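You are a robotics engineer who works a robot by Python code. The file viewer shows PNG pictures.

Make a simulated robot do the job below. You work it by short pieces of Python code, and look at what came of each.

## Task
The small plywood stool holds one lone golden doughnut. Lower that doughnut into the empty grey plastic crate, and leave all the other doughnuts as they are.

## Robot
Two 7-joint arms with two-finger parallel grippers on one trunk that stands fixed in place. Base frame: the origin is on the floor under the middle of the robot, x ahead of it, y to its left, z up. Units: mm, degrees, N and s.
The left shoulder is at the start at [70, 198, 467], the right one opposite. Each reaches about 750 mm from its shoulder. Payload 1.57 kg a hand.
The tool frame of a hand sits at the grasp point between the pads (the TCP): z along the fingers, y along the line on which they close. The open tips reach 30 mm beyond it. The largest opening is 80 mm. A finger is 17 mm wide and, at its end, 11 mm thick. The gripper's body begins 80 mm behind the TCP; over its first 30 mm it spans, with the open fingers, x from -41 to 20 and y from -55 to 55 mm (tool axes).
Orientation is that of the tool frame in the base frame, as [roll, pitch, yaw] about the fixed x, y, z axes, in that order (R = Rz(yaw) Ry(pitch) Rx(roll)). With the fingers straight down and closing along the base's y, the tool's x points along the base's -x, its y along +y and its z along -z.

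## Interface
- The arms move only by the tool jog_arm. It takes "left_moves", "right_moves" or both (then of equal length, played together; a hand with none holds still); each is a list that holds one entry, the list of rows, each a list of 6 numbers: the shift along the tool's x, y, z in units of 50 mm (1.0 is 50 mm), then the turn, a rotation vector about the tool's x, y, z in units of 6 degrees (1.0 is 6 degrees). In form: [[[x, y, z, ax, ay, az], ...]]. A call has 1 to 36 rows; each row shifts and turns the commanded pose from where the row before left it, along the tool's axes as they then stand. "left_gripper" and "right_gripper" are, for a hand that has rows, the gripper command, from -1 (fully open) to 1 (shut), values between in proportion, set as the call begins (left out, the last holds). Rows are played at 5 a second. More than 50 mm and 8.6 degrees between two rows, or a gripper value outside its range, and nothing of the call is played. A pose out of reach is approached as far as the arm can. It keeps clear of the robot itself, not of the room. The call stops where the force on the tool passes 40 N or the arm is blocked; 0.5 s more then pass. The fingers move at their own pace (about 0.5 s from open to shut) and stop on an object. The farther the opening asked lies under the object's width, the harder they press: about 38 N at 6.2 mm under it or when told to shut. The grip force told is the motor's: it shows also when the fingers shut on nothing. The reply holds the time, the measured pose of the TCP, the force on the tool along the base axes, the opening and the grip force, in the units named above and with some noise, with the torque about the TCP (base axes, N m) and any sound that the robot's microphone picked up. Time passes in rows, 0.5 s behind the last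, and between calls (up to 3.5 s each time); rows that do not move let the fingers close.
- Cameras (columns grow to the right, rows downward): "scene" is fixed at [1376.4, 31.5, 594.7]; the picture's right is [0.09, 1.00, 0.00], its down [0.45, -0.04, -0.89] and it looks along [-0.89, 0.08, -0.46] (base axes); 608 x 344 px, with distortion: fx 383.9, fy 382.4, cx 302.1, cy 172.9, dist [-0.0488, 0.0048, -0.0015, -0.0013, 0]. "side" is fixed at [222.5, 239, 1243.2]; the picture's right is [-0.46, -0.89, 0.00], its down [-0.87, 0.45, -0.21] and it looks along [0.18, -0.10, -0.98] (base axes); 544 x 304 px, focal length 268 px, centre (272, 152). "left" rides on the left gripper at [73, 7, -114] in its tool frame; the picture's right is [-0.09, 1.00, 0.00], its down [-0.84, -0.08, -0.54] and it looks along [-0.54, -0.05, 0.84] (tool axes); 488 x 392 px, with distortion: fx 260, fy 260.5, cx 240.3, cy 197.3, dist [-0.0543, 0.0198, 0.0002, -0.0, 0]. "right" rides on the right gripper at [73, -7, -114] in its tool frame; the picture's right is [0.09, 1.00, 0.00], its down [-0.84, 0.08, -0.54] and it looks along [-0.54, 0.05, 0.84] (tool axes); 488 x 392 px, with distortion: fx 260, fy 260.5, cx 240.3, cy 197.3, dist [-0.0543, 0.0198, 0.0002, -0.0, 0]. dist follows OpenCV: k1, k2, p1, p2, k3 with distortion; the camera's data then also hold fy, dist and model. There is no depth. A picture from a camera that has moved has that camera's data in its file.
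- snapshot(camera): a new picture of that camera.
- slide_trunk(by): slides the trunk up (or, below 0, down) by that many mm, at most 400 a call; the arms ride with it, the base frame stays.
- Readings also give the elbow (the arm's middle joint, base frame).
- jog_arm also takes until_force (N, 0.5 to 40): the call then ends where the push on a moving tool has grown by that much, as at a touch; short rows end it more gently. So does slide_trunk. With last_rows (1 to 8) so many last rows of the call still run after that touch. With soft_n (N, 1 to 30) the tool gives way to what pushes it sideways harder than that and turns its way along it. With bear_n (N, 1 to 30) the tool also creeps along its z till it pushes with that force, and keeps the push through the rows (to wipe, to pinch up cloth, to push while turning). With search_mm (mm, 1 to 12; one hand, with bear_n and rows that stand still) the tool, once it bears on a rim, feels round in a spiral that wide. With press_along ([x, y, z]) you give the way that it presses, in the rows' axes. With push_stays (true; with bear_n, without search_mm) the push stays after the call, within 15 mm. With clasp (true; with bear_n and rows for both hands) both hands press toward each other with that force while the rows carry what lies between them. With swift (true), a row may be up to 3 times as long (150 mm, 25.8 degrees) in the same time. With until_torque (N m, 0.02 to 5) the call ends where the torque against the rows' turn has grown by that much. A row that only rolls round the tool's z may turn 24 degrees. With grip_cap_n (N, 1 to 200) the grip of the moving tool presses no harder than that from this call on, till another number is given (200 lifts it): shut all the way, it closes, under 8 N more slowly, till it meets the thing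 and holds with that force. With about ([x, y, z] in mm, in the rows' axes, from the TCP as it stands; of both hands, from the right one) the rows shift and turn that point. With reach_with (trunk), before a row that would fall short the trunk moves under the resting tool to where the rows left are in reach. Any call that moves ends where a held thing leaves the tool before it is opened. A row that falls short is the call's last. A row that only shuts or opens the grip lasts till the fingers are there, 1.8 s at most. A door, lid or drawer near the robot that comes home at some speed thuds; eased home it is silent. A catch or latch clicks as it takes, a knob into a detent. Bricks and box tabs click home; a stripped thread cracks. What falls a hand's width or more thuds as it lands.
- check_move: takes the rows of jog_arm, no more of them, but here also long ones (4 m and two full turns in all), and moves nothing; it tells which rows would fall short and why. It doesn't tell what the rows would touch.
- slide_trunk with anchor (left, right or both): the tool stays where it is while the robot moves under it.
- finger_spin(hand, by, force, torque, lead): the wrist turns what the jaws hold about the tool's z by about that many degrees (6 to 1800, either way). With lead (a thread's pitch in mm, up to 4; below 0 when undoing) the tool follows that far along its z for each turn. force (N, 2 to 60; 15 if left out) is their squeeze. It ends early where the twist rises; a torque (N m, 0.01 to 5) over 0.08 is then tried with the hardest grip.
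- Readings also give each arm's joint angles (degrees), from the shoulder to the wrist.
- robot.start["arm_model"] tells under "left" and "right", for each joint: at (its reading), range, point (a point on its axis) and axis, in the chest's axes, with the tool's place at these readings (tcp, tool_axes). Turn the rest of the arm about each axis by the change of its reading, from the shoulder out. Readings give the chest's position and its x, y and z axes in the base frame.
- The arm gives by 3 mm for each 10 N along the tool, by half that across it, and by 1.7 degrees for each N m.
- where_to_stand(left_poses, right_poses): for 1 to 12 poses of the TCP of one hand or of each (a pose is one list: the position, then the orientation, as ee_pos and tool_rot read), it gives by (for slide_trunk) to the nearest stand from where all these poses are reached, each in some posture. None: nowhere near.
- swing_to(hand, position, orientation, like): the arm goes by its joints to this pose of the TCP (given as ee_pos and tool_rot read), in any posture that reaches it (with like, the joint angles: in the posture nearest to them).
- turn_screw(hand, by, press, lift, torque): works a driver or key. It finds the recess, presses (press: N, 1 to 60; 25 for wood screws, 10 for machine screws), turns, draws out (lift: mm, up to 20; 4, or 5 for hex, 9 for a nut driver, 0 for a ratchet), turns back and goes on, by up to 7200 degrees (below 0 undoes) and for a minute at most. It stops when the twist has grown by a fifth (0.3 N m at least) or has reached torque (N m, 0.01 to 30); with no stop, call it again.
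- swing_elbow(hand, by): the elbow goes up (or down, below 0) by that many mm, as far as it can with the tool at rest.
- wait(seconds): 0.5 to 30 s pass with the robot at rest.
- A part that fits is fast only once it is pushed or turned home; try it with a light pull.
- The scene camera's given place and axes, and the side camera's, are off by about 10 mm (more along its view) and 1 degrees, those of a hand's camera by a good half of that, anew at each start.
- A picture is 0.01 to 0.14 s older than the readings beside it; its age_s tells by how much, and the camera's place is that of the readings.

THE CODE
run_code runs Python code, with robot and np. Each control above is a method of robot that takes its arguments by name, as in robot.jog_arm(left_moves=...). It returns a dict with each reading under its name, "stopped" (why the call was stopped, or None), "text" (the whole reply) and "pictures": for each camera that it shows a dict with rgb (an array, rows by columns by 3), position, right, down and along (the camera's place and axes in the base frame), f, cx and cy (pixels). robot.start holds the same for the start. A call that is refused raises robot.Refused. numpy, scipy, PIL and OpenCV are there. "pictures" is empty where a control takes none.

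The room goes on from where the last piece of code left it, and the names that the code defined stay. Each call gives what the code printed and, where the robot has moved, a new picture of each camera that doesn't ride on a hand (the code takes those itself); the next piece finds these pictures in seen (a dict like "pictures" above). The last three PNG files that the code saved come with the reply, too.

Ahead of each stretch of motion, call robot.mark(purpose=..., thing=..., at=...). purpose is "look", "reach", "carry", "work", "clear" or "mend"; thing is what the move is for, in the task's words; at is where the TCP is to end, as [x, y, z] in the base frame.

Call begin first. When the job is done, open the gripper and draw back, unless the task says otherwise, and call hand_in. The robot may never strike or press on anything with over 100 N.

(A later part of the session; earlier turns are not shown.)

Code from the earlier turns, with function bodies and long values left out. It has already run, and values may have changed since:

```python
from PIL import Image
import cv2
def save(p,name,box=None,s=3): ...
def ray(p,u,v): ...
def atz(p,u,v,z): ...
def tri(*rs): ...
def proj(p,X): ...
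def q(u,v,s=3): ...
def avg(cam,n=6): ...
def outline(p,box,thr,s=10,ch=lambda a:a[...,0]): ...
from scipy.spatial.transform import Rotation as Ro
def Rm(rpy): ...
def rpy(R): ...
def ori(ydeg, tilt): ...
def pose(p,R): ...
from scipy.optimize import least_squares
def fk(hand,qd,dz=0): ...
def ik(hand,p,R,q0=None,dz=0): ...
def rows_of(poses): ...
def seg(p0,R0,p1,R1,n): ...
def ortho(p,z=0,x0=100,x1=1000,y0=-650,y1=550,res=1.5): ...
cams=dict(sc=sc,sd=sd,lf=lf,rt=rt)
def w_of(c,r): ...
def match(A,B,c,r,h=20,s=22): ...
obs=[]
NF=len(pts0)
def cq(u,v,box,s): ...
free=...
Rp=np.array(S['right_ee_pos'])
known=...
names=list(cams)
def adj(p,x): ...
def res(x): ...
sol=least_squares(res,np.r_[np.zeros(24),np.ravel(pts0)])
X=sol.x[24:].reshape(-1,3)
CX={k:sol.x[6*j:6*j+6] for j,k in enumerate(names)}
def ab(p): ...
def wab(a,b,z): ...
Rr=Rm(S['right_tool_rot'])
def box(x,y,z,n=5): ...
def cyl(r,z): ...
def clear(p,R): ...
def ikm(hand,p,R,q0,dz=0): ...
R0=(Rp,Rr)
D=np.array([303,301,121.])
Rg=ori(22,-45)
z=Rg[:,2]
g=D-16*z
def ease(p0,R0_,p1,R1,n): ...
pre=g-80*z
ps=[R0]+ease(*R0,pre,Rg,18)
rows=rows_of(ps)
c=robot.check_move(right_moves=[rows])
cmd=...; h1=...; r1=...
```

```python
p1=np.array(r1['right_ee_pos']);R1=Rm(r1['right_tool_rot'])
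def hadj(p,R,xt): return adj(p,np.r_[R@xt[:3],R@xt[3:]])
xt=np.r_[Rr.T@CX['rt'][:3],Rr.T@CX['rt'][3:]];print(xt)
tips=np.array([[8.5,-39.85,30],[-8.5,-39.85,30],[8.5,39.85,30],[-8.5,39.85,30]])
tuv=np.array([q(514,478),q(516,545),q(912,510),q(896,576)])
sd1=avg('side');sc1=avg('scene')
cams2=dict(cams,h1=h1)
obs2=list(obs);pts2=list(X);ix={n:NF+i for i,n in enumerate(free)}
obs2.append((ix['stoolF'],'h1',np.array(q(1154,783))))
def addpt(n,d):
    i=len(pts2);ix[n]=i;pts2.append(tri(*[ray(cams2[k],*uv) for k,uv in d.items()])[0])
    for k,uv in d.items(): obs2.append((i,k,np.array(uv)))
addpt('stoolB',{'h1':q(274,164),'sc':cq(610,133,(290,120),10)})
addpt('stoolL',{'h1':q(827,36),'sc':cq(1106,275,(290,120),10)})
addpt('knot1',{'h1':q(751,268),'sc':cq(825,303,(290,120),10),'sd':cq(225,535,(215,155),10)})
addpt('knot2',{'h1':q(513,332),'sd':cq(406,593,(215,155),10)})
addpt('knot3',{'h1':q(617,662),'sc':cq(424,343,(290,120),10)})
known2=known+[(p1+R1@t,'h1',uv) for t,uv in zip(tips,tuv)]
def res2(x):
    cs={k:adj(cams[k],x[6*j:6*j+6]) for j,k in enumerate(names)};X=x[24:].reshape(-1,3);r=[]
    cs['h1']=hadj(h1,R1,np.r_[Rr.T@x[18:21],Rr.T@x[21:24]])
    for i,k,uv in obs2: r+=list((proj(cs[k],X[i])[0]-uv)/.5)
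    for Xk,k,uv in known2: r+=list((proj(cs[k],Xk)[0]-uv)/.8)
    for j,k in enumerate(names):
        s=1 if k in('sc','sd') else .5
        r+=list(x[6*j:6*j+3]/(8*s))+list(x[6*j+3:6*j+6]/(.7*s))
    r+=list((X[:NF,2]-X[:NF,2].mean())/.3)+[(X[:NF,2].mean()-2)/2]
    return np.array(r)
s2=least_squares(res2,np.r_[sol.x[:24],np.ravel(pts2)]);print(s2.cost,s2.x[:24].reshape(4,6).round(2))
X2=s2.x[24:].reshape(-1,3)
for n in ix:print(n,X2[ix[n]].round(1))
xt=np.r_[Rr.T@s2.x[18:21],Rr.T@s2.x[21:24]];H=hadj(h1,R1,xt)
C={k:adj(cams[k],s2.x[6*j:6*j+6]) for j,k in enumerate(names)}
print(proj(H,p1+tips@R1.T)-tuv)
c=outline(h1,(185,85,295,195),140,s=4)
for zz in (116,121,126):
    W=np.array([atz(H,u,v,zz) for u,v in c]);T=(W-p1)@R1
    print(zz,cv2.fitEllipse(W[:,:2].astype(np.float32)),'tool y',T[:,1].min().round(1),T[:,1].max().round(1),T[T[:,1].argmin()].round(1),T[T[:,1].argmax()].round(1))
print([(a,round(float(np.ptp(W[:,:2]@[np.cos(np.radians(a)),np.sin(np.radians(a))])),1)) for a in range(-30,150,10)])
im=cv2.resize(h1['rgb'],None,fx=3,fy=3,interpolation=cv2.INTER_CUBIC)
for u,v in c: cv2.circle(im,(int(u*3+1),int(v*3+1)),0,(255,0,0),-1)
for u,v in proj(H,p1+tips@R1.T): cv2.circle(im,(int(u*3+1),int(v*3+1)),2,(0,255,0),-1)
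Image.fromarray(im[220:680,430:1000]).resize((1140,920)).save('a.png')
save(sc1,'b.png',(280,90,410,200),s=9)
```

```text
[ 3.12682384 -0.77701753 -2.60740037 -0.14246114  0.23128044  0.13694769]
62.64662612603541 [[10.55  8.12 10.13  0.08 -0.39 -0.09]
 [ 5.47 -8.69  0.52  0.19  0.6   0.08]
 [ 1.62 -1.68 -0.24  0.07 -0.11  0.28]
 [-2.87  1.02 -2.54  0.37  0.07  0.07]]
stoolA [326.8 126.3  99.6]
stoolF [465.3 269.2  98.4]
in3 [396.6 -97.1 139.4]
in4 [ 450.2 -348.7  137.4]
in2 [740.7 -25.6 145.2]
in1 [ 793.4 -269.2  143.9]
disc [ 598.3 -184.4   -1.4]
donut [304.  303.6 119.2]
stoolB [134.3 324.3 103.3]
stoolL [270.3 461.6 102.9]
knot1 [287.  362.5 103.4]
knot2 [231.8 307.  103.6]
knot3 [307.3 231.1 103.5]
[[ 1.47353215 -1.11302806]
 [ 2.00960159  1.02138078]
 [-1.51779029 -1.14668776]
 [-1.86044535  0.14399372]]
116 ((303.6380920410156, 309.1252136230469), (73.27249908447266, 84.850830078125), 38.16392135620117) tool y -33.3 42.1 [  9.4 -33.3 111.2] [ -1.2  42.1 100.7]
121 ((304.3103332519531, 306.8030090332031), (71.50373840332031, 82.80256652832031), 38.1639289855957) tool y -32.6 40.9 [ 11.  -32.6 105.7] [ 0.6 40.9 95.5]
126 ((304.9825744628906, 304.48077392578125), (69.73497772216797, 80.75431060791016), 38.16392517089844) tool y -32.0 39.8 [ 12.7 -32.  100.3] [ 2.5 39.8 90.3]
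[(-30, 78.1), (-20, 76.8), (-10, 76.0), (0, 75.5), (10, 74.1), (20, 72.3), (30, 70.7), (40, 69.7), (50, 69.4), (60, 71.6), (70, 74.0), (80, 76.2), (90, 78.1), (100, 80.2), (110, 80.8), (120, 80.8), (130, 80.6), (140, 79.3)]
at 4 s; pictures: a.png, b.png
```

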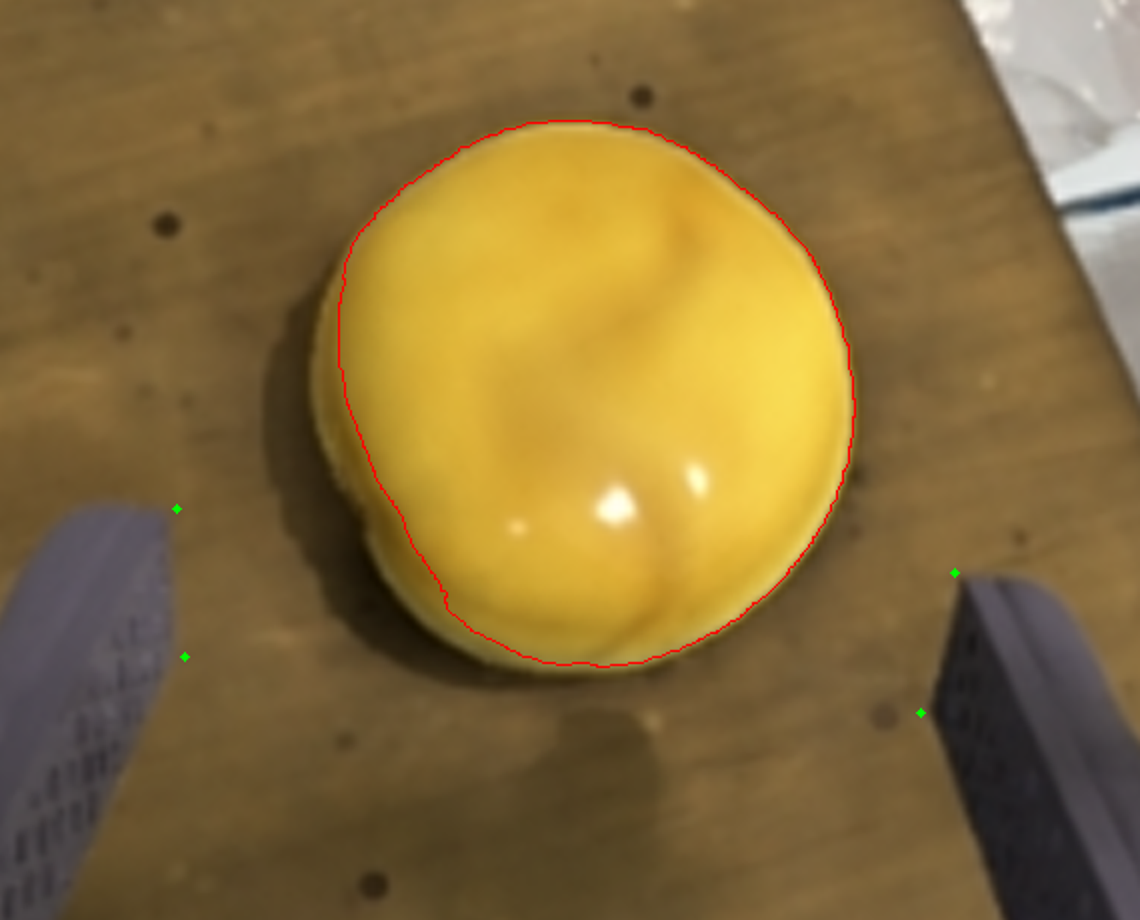

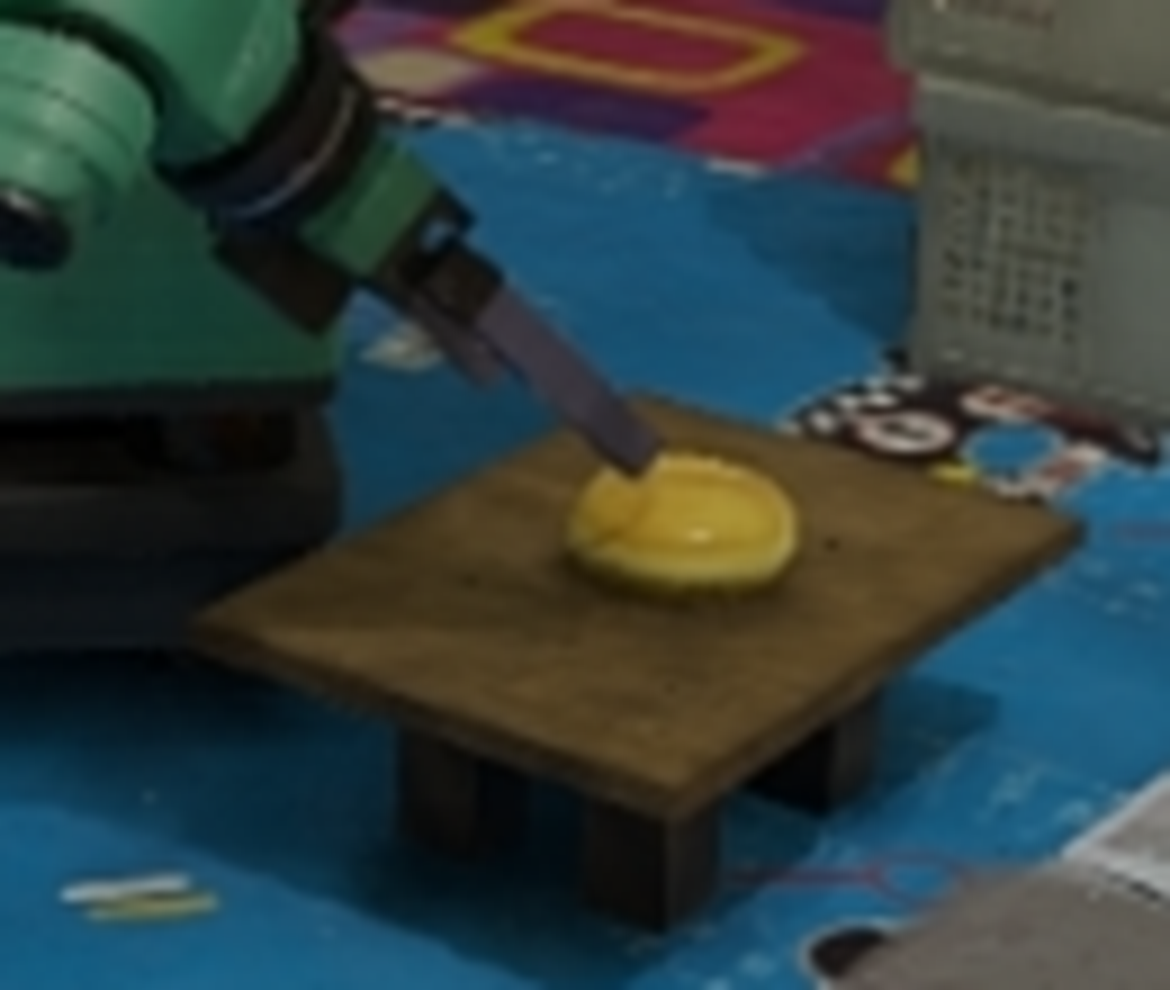

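```python
from scipy.ndimage import map_coordinates,gaussian_filter1d
def radial(p,cu,cv_,r0,r1_,n=120):
    I=p['rgb'].astype(float);F=np.log(I[...,0]+I[...,1]+20);out=[]
    rs=np.arange(r0,r1_,.1)
    for a in np.linspace(0,2*np.pi,n,endpoint=False):
        pr=map_coordinates(F,[cv_+rs*np.sin(a),cu+rs*np.cos(a)],order=3)
        gr=gaussian_filter1d(pr,4,order=1,mode='nearest');rr=rs[gr.argmin()];out.append((cu+rr*np.cos(a),cv_+rr*np.sin(a)))
    return np.array(out)
c=radial(h1,240,139,37,50)
for zz in (116,121,126):
    W=np.array([atz(H,u,v,zz) for u,v in c]);T=(W-p1)@R1
    print(zz,cv2.fitEllipse(W[:,:2].astype(np.float32)),'tool y',T[:,1].min().round(1),T[:,1].max().round(1),T[T[:,1].argmin()].round(1),T[T[:,1].argmax()].round(1))
W=np.array([atz(H,u,v,121) for u,v in c])
print([(a,round(float(np.ptp(W[:,:2]@[np.cos(np.radians(a)),np.sin(np.radians(a))])),1)) for a in range(-30,150,5)])
im=cv2.resize(h1['rgb'],None,fx=3,fy=3,interpolation=cv2.INTER_CUBIC)
for u,v in c: cv2.circle(im,(int(round(u*3+1)),int(round(v*3+1))),0,(255,0,0),-1)
Image.fromarray(im[220:680,430:1000]).resize((1140,920)).save('a.png')
D=np.array([303,305.5,121.])
for yd in (22,26,30,34,38):
  o=[]
  for t in (45,48,51,55):
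    R=ori(yd,-t);z=R[:,2];g=D-16*z
    ps=[cmd]+seg(*cmd,g-35*z,R,4)+seg(g-35*z,R,g,R,3)+seg(g,R,g+[0,20,0],R,4)
    o.append((t,robot.check_move(right_moves=[rows_of(ps)])['text'][29:45]))
  print(yd,o)
```

```text
116 ((302.3510437011719, 307.1815185546875), (77.46715545654297, 85.39431762695312), 25.58071517944336) tool y -36.6 41.9 [  0.5 -36.6 102.3] [ -0.6  41.9 101.3]
121 ((303.0543518066406, 304.9062194824219), (75.59713745117188, 83.33293914794922), 25.58073616027832) tool y -35.9 40.7 [  2.3 -35.9  97. ] [ 1.3 40.7 96.1]
126 ((303.7576599121094, 302.63092041015625), (73.72711181640625, 81.27156066894531), 25.580732345581055) tool y -35.2 39.6 [  4.2 -35.2  91.8] [ 3.1 39.6 90.9]
[(-30, 79.7), (-25, 79.0), (-20, 78.7), (-15, 78.6), (-10, 78.3), (-5, 78.0), (0, 77.7), (5, 77.5), (10, 77.4), (15, 77.0), (20, 76.7), (25, 76.6), (30, 76.5), (35, 76.3), (40, 76.1), (45, 76.0), (50, 76.0), (55, 76.9), (60, 78.0), (65, 78.6), (70, 79.5), (75, 80.7), (80, 83.0), (85, 84.8), (90, 86.3), (95, 87.5), (100, 87.9), (105, 87.8), (110, 87.4), (115, 86.5), (120, 85.4), (125, 84.1), (130, 82.9), (135, 82.2), (140, 81.3), (145, 80.6)]
22 [(45, 'row 11 (row 11: '), (48, ''), (51, ''), (55, '')]
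26 [(45, 'row 9, 10, 11 (r'), (48, 'row 10, 11 (row '), (51, 'row 10 (row 10: '), (55, 'row 10 (row 10: ')]
30 [(45, 'row 7, 8, 9, 10,'), (48, 'row 7, 8, 9, 10,'), (51, 'row 8, 9, 10, 11'), (55, 'row 9, 10, 11 (r')]
34 [(45, 'row 6, 7, 8, 9, '), (48, 'row 6, 7, 8, 9, '), (51, 'row 6, 7, 8, 9, '), (55, 'row 6, 7, 8, 9, ')]
38 [(45, 'row 5, 6, 7, 8, '), (48, 'row 5, 6, 7, 8, '), (51, 'row 4, 5, 6, 7, '), (55, 'row 4, 5, 6, 7, ')]
at 4 s; pictures: scene, side, a.png
```

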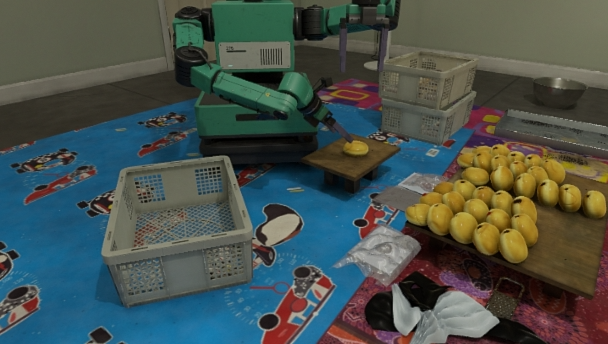

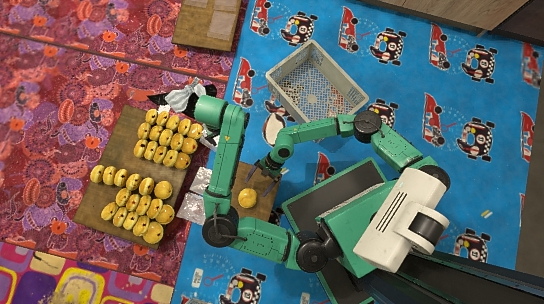

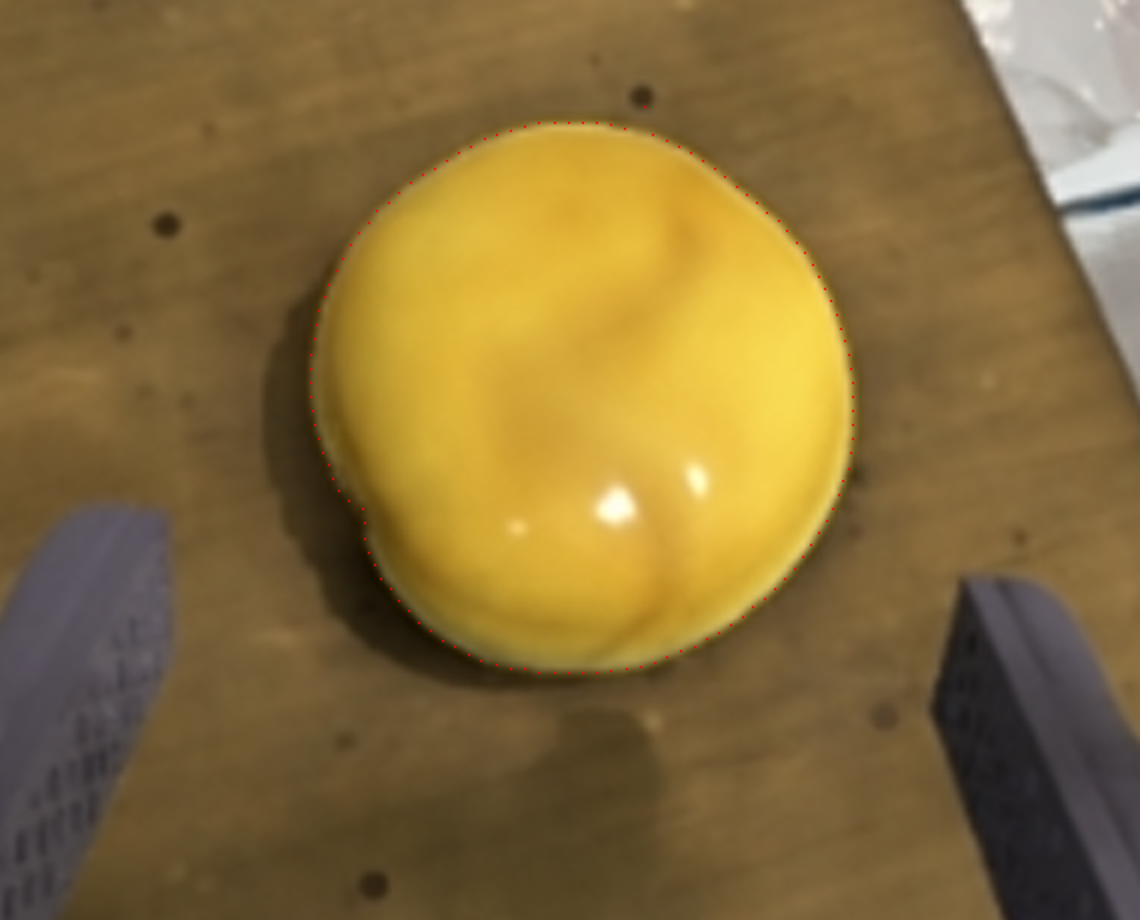

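```python
def go(p,R,n,**kw):
    global cmd
    ps=[cmd]+ease(*cmd,p,R,n);r=robot.jog_arm(right_moves=[rows_of(ps)],**kw);cmd=ps[-1]
    show(r);return r
def show(r):
    print('stopped',r['stopped']);print('\n'.join(t for t in r['text'].split('\n') if not t.startswith(('left','chest','trunk'))))
robot.mark(purpose='reach',thing='the lone golden doughnut on the stool',at=[float(v) for v in p1+R1@[2,2.4,80]])
r2=go(cmd[0]+cmd[1]@[2,2.4,50],cmd[1],5)
h2=avg('right',4);p2=np.array(r2['right_ee_pos']);R2=Rm(r2['right_tool_rot']);H2=hadj(h2,R2,xt)
print((p2-p1)@R1)
save(h2,'a.png',s=3)
```

```text
stopped None
time: 5.7
right_ee_pos: [314.6, 273.2, 154.7]
right_tool_rot: [-180.0, -45.0, 111.8]
right_ft_force: [-0.1, -0.4, 0.3]
right_moment: [-0.05, 0.0, 0.0]
right_finger_gap: 79.7
right_finger_force: 0.0
right_joint angles: [66.7, -8.7, -101.6, 56.7, -62.6, 43.2, -66.5]
right_elbow: [289.9, -134.0, 365.8]
right joints allow a turn about the tool's z of: [290.0, -100.0]
[ 1.43383322  1.06436109 48.52907642]
at 6 s; pictures: scene, side, a.png
```

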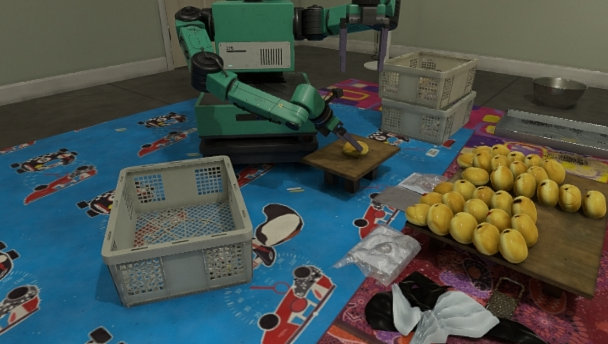

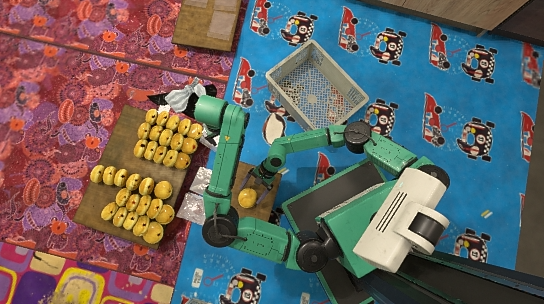

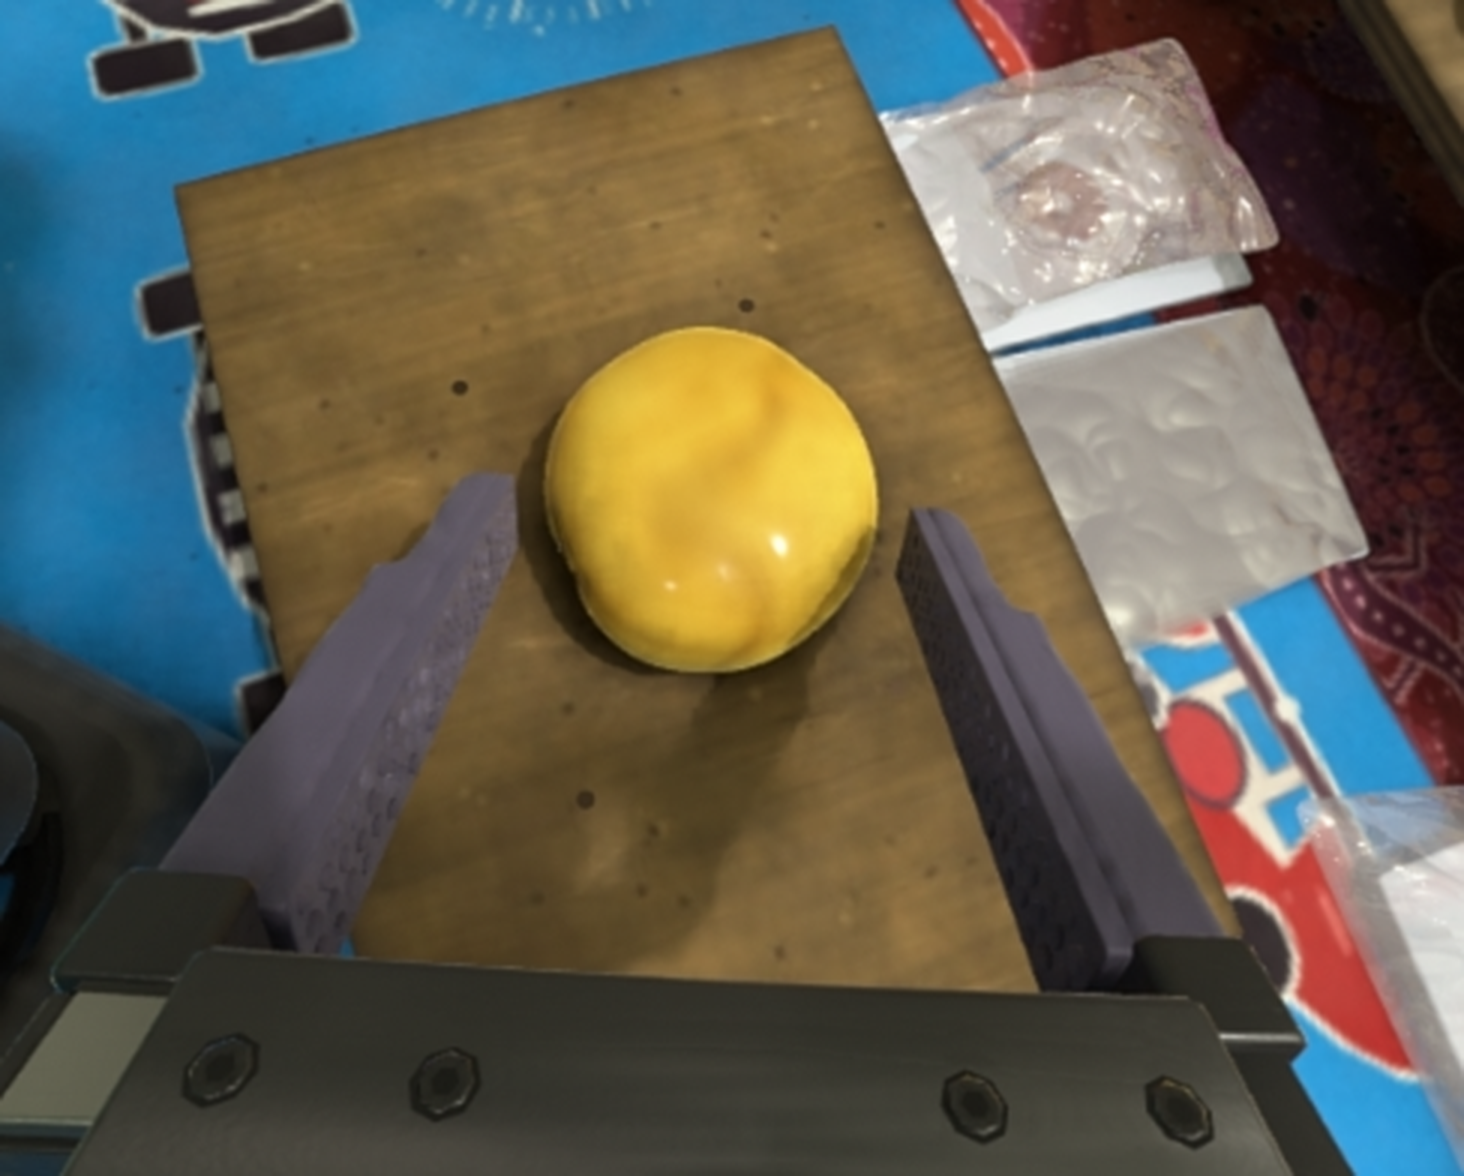

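```python
for a,b in (((751,268),(746,305)),((513,332),(460,387)),((617,662),(585,799))):
    print(tri(ray(H,*q(*a)),ray(H2,*q(*b))),atz(H,*q(*a),103).round(1),atz(H2,*q(*b),103).round(1))
c2=radial(h2,236.5,166,48,62)
for zz in (116,121,126):
    W=np.array([atz(H2,u,v,zz) for u,v in c2]);T=(W-p2)@R2
    print(zz,cv2.fitEllipse(W[:,:2].astype(np.float32)),'tool y',T[:,1].min().round(1),T[:,1].max().round(1),T[T[:,1].argmin()].round(1),T[T[:,1].argmax()].round(1),T.mean(0).round(1))
print((cmd[0]-p2)@R2)
```

```text
(array([288.5, 356.6, 111.9]), [0.3, 0.3]) [286.9 362.8 103. ] [286.6 362.1 103. ]
(array([231.5, 307.5, 102.3]), [0.2, 0.2]) [231.6 307.3 103. ] [232.  307.2 103. ]
(array([306.9, 231.4, 101.3]), [0.1, 0.1]) [307.3 231.2 103. ] [306.9 231.5 103. ]
116 ((302.04254150390625, 306.5072021484375), (76.40048217773438, 84.10456085205078), 24.85936164855957) tool y -38.0 40.1 [ -0.  -38.   54.7] [-2.8 40.1 51.9] [-3.   0.7 51.8]
121 ((302.5643615722656, 304.77435302734375), (74.17082214355469, 81.65007019042969), 24.859329223632812) tool y -37.0 38.8 [  2.2 -37.   49.8] [-0.5 38.8 47.1] [-0.7  0.6 47. ]
126 ((303.0861511230469, 303.04150390625), (71.94116973876953, 79.1955795288086), 24.859394073486328) tool y -36.0 37.5 [  4.4 -36.   45. ] [ 1.7 37.5 42.3] [ 1.6  0.4 42.2]
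[-0.52554501  2.0621792  -0.86654796]
at 6 s; pictures: none, as the robot has not moved
```

```python
r3=go(cmd[0]+R2@[-0.3,0.7,31.5],cmd[1],6,until_force=5)
h3=avg('right',3);p3=np.array(r3['right_ee_pos']);R3=Rm(r3['right_tool_rot'])
print((p3-p2)@R2)
save(h3,'a.png',s=3)
save(avg('scene',3),'b.png',(290,90,410,200),s=9)
```

```text
stopped None
time: 7.8
right_ee_pos: [309.6, 294.1, 134.2]
right_tool_rot: [179.9, -45.0, 111.8]
right_ft_force: [0.9, -0.6, -1.0]
right_moment: [0.03, 0.01, 0.03]
right_finger_gap: 79.7
right_finger_force: 0.1
right_joint angles: [62.7, -14.8, -102.4, 47.8, -61.9, 42.9, -70.3]
right_elbow: [274.4, -108.6, 352.5]
right joints allow a turn about the tool's z of: [270.0, -100.0]
[ 0.53895181  3.11915863 29.53032984]
at 8 s; pictures: scene, side, a.png, b.png
```

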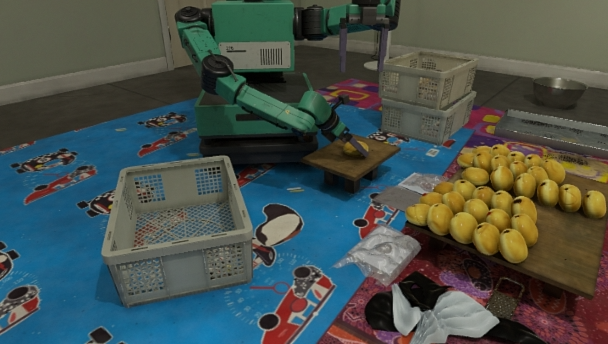

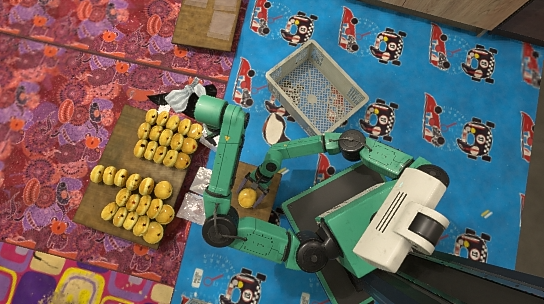

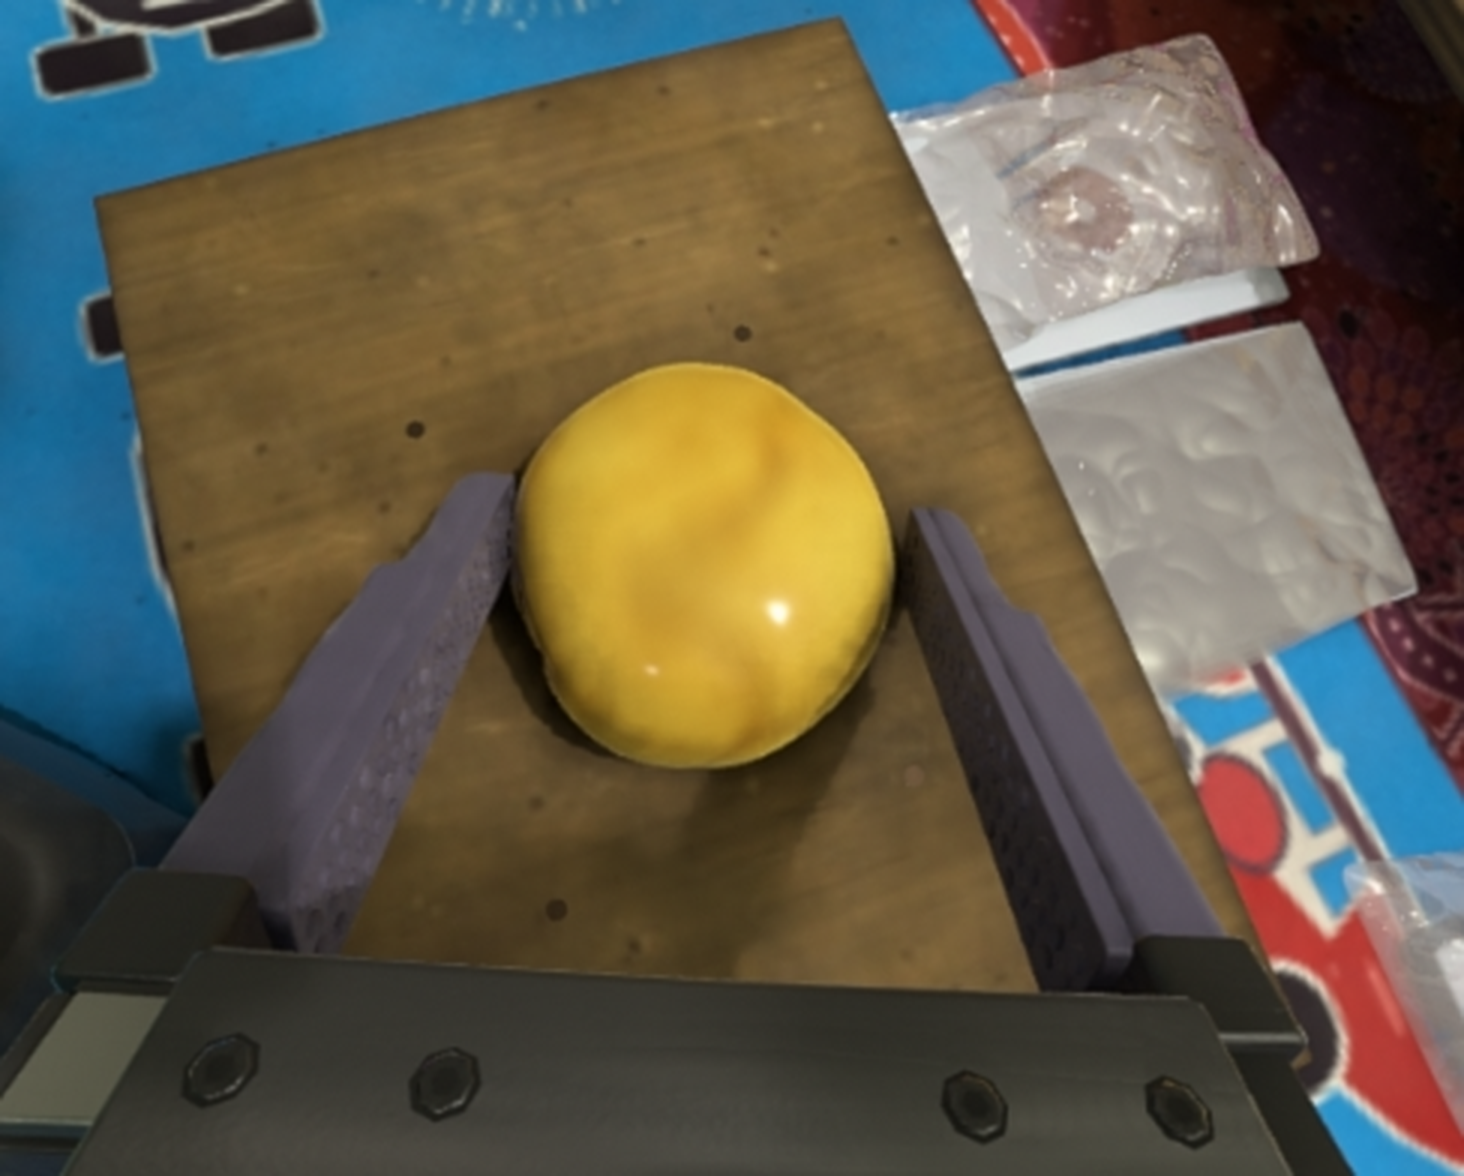

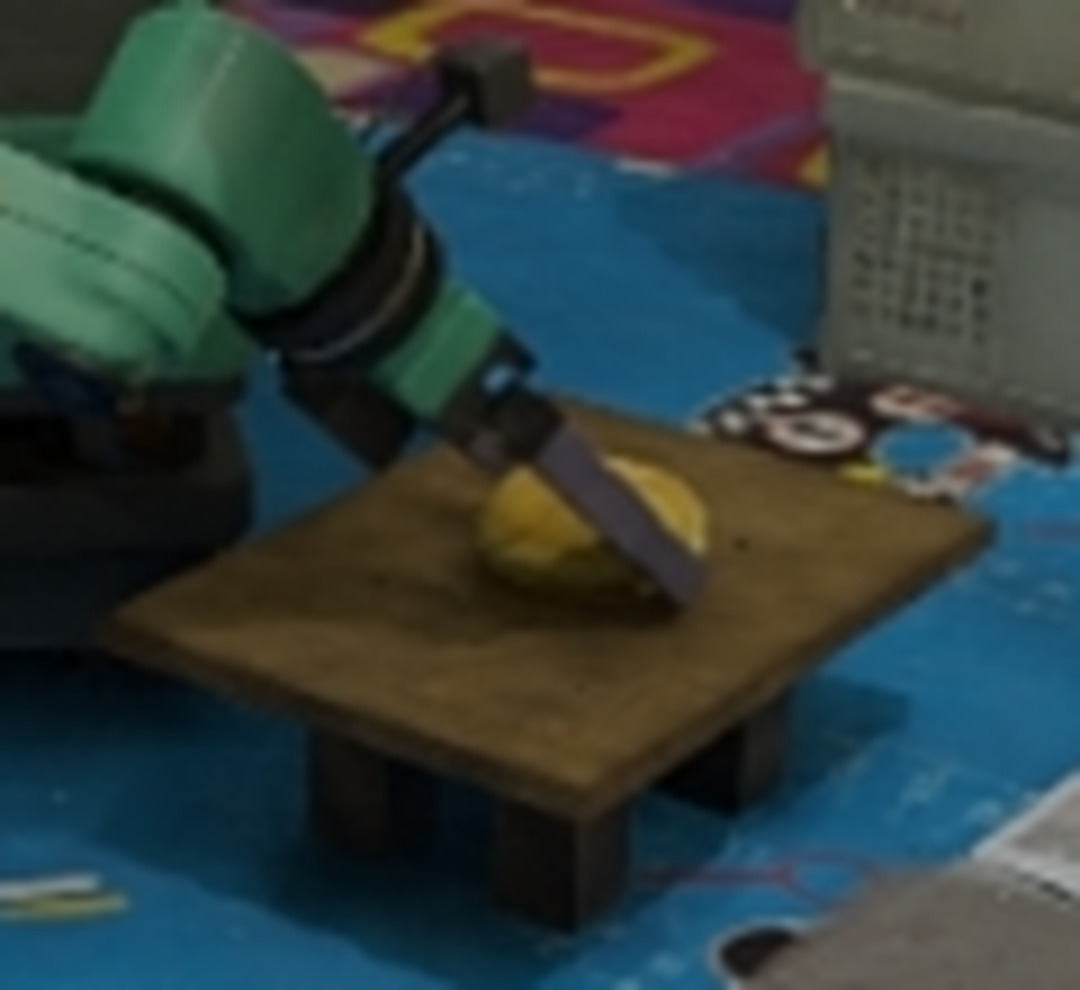

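```python
r4=robot.jog_arm(right_moves=[[[0,0,0,0,0,0]]],right_gripper=1,grip_cap_n=7);show(r4)
h4=avg('right',3);save(h4,'a.png',s=2)
```

```text
stopped None
time: 11.8
right_ee_pos: [311.0, 293.9, 135.0]
right_tool_rot: [-179.9, -44.9, 111.7]
right_ft_force: [-0.5, -0.7, 0.7]
right_mean force: [-0.11, -0.03, -0.07]
right_moment: [0.0, 0.0, 0.02]
right_finger_gap: 32.9
right_finger_force: 3.8
right_joint angles: [62.9, -14.9, -102.3, 47.8, -61.9, 43.0, -70.0]
right_elbow: [280.1, -107.4, 354.6]
right joints allow a turn about the tool's z of: [270.0, -100.0]
at 12 s; pictures: scene, side, a.png
```

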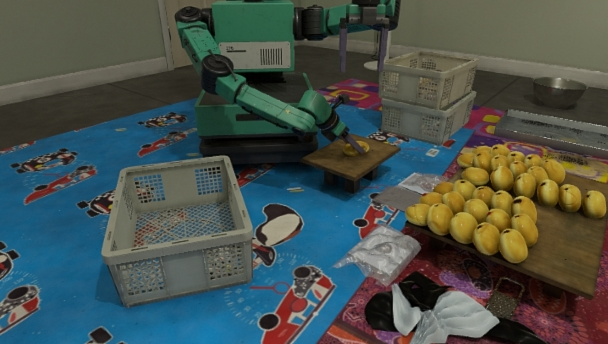

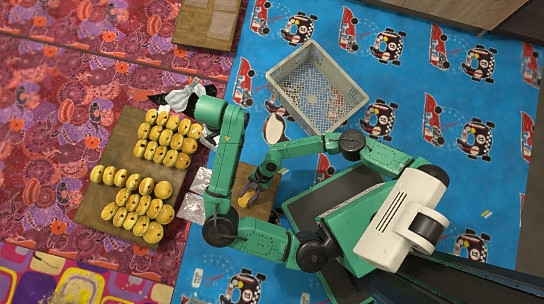

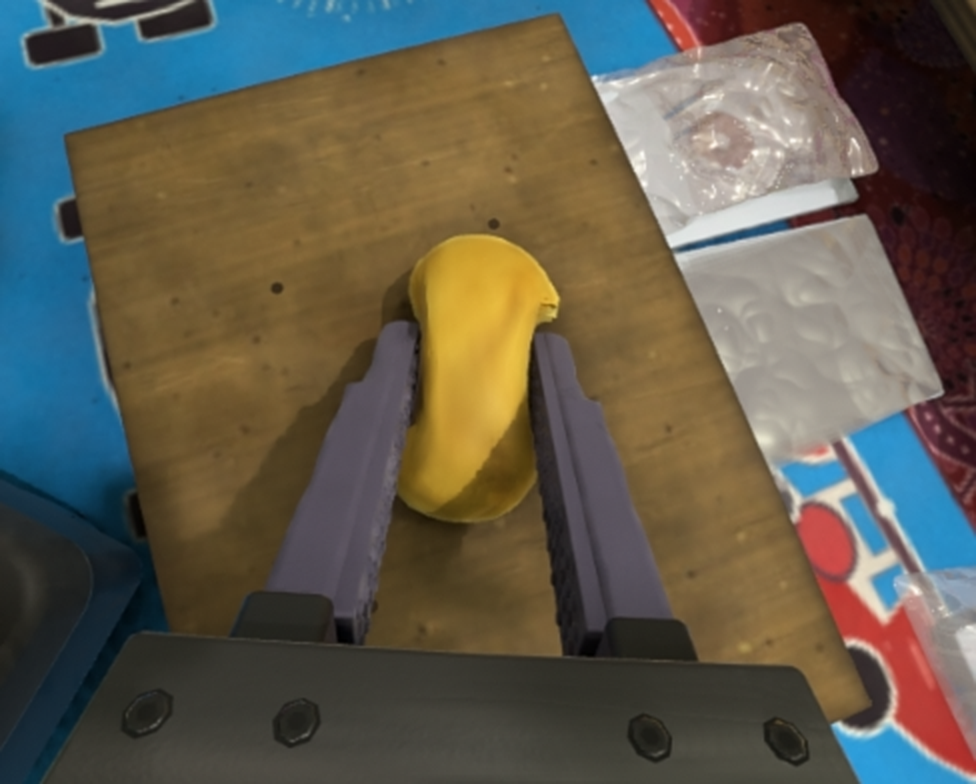

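```python
robot.mark(purpose='mend',thing='the lone golden doughnut (ease the squeeze)',at=[float(v) for v in r4['right_ee_pos']])
r5=robot.jog_arm(right_moves=[[[0,0,0,0,0,0]]],right_gripper=-0.45);show(r5)
h5=avg('right',3);save(h5,'a.png',s=2)
save(avg('scene',3),'b.png',(290,90,410,200),s=8)
```

```text
stopped None
time: 12.4
right_ee_pos: [310.4, 294.0, 134.7]
right_tool_rot: [-179.8, -44.9, 111.6]
right_ft_force: [0.2, 0.0, 0.3]
right_mean force: [-0.08, -0.11, 0.06]
right_moment: [-0.02, -0.02, -0.02]
right_finger_gap: 58.1
right_finger_force: 0.0
right_joint angles: [63.0, -14.7, -102.3, 47.9, -61.9, 43.1, -69.9]
right_elbow: [276.6, -110.8, 355.6]
right joints allow a turn about the tool's z of: [270.0, -100.0]
at 12 s; pictures: scene, side, a.png, b.png
```

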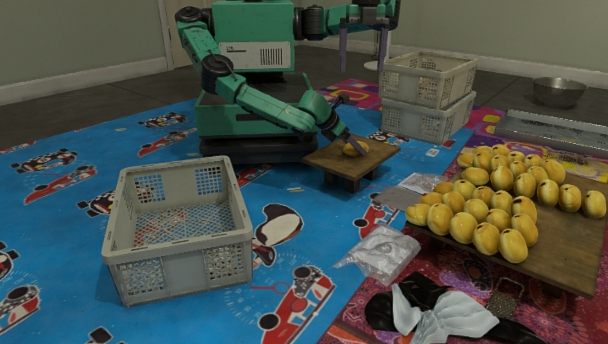

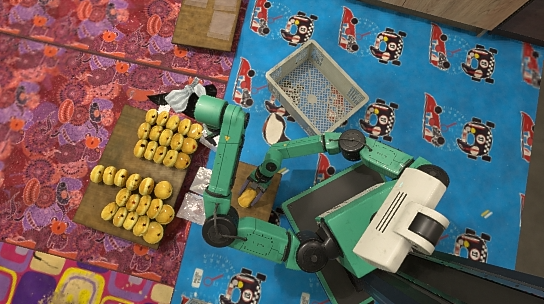

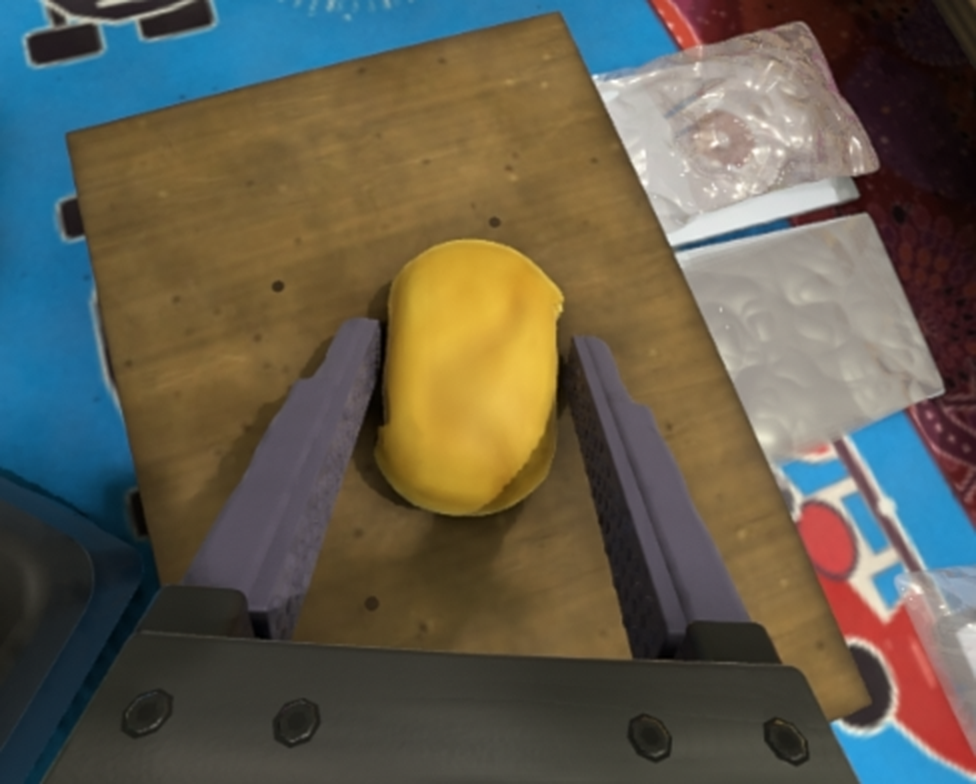

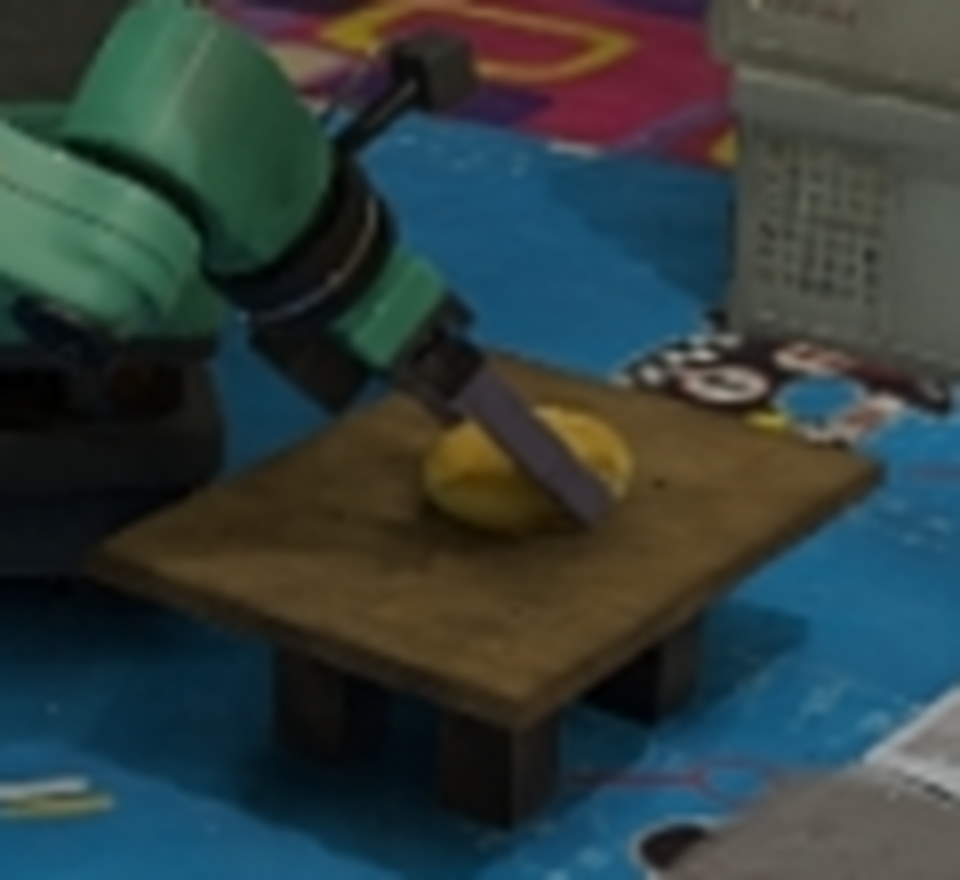

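```python
r6=robot.wait(seconds=1.5);show(r6)
h6=avg('right',3);save(h6,'a.png',s=2)
```

```text
stopped None
time: 13.9
right_ee_pos: [310.4, 294.1, 134.7]
right_tool_rot: [-179.8, -44.9, 111.6]
right_ft_force: [-0.1, 0.0, -0.3]
right_mean force: [0.41, -0.03, -0.06]
right_moment: [0.01, 0.0, 0.01]
right_finger_gap: 58.1
right_finger_force: 0.1
right_joint angles: [63.0, -14.7, -102.3, 47.9, -61.9, 43.1, -69.9]
right_elbow: [276.6, -110.8, 355.6]
at 14 s; pictures: scene, side, a.png
```

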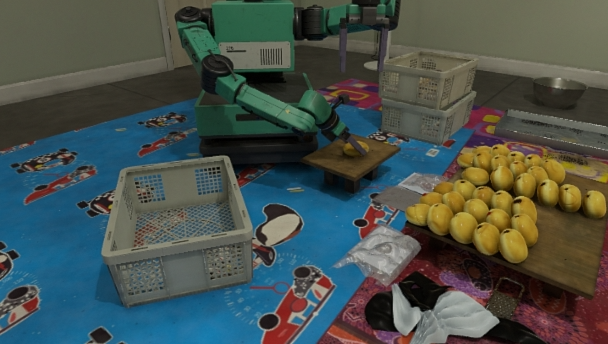

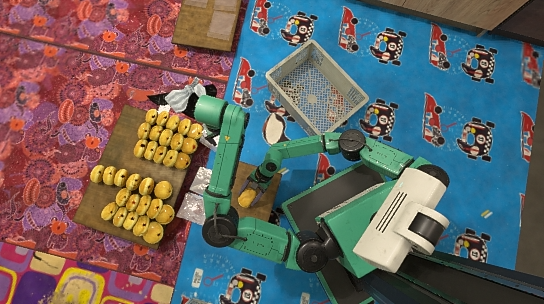

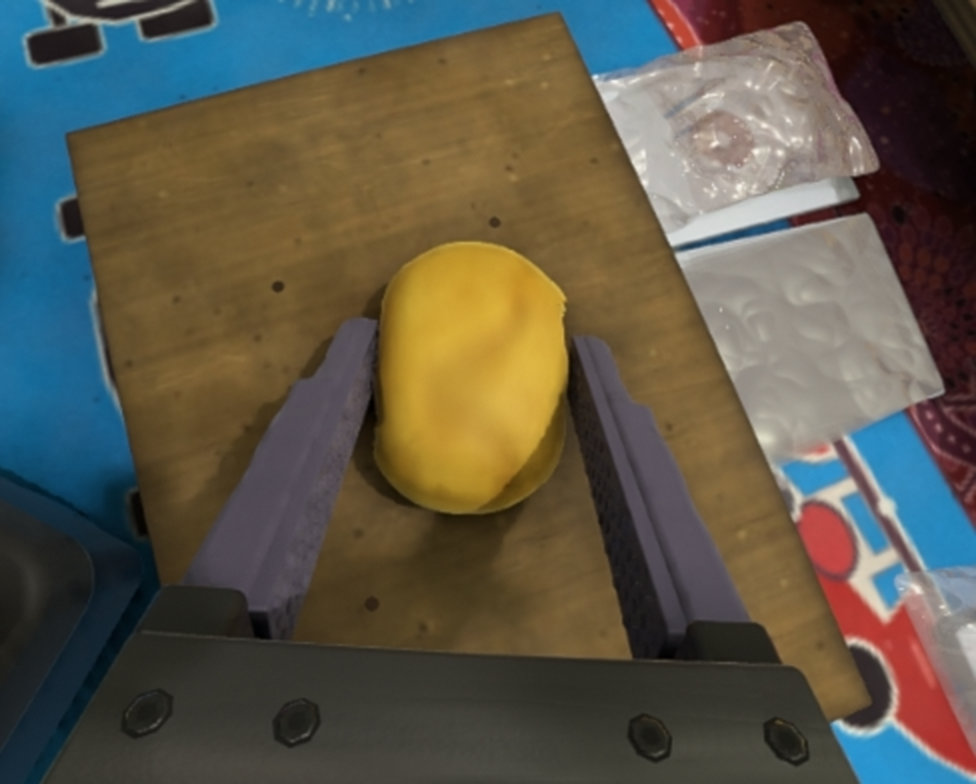

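```python
robot.mark(purpose='reach',thing='the lone golden doughnut (light grip)',at=[float(v) for v in r6['right_ee_pos']])
r7=robot.jog_arm(right_moves=[[[0,0,0,0,0,0]]],right_gripper=1-2*49/80);show(r7)
h7=avg('right',3);save(h7,'a.png',s=2)
```

```text
stopped None
time: 15.2
right_ee_pos: [309.8, 294.3, 133.9]
right_tool_rot: [179.8, -44.8, 112.0]
right_ft_force: [0.0, -1.1, 0.6]
right_mean force: [-0.08, 0.02, 0.07]
right_moment: [0.01, 0.01, -0.02]
right_finger_gap: 47.3
right_finger_force: 2.3
right_joint angles: [63.0, -14.7, -102.4, 48.1, -62.2, 42.7, -69.8]
right_elbow: [276.6, -110.8, 355.6]
right joints allow a turn about the tool's z of: [270.0, -100.0]
at 15 s; pictures: scene, side, a.png
```

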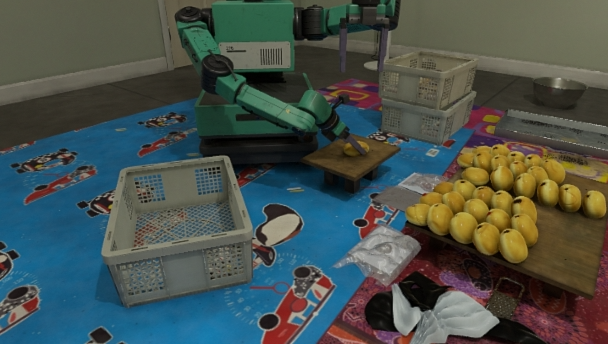

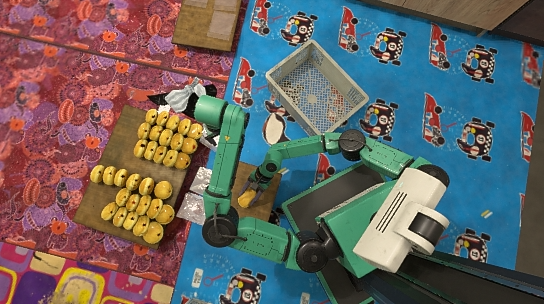

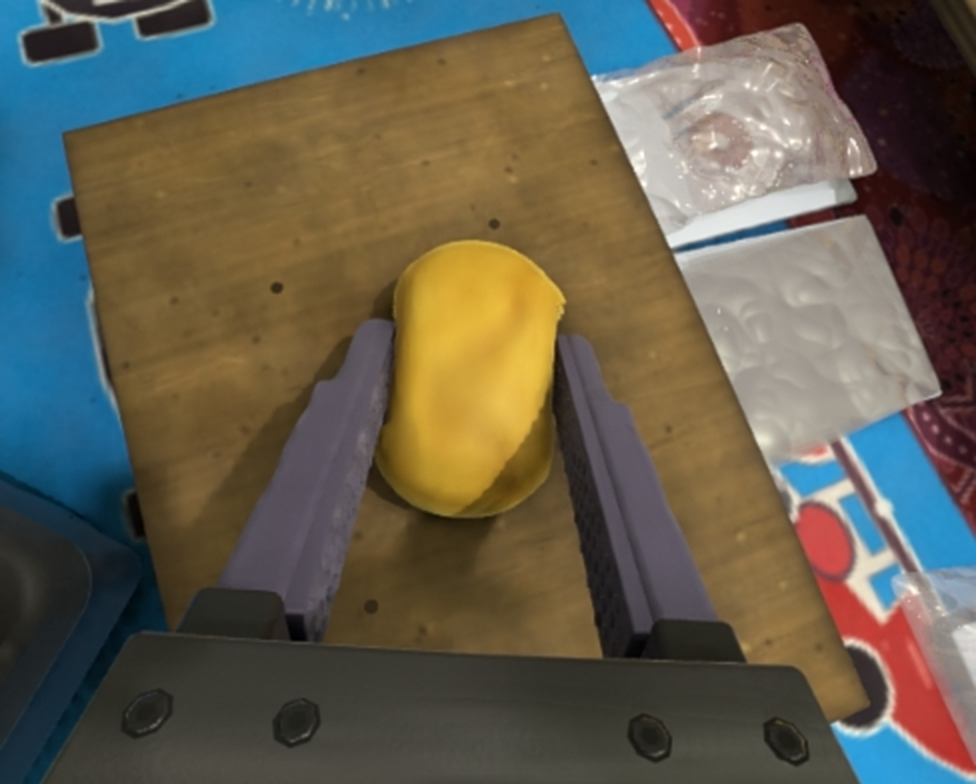

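```python
c0=np.array([396.5,-98,0])
Rq=ori(-68,-45);pl=wab(215,122,33)
robot.mark(purpose='carry',thing='the lone golden doughnut, into the empty grey plastic crate',at=[float(v) for v in pl])
cmd=(np.array(r7['right_ee_pos']),Rm(r7['right_tool_rot']))
r8=go(cmd[0]+[6,-16,42],cmd[1],5)
h8=avg('right',3);save(h8,'a.png',s=2)
save(avg('scene',3),'b.png',(290,80,410,200),s=8)
```

```text
stopped None
time: 16.5
right_ee_pos: [313.3, 278.7, 175.6]
right_tool_rot: [179.8, -44.7, 112.0]
right_ft_force: [0.5, 0.1, -1.0]
right_moment: [0.01, 0.02, 0.02]
right_finger_gap: 47.9
right_finger_force: 1.4
right_joint angles: [69.7, -9.0, -100.9, 58.8, -63.4, 43.9, -62.5]
right_elbow: [296.6, -130.6, 379.0]
right joints allow a turn about the tool's z of: [280.0, -110.0]
at 16 s; pictures: scene, side, a.png, b.png
```

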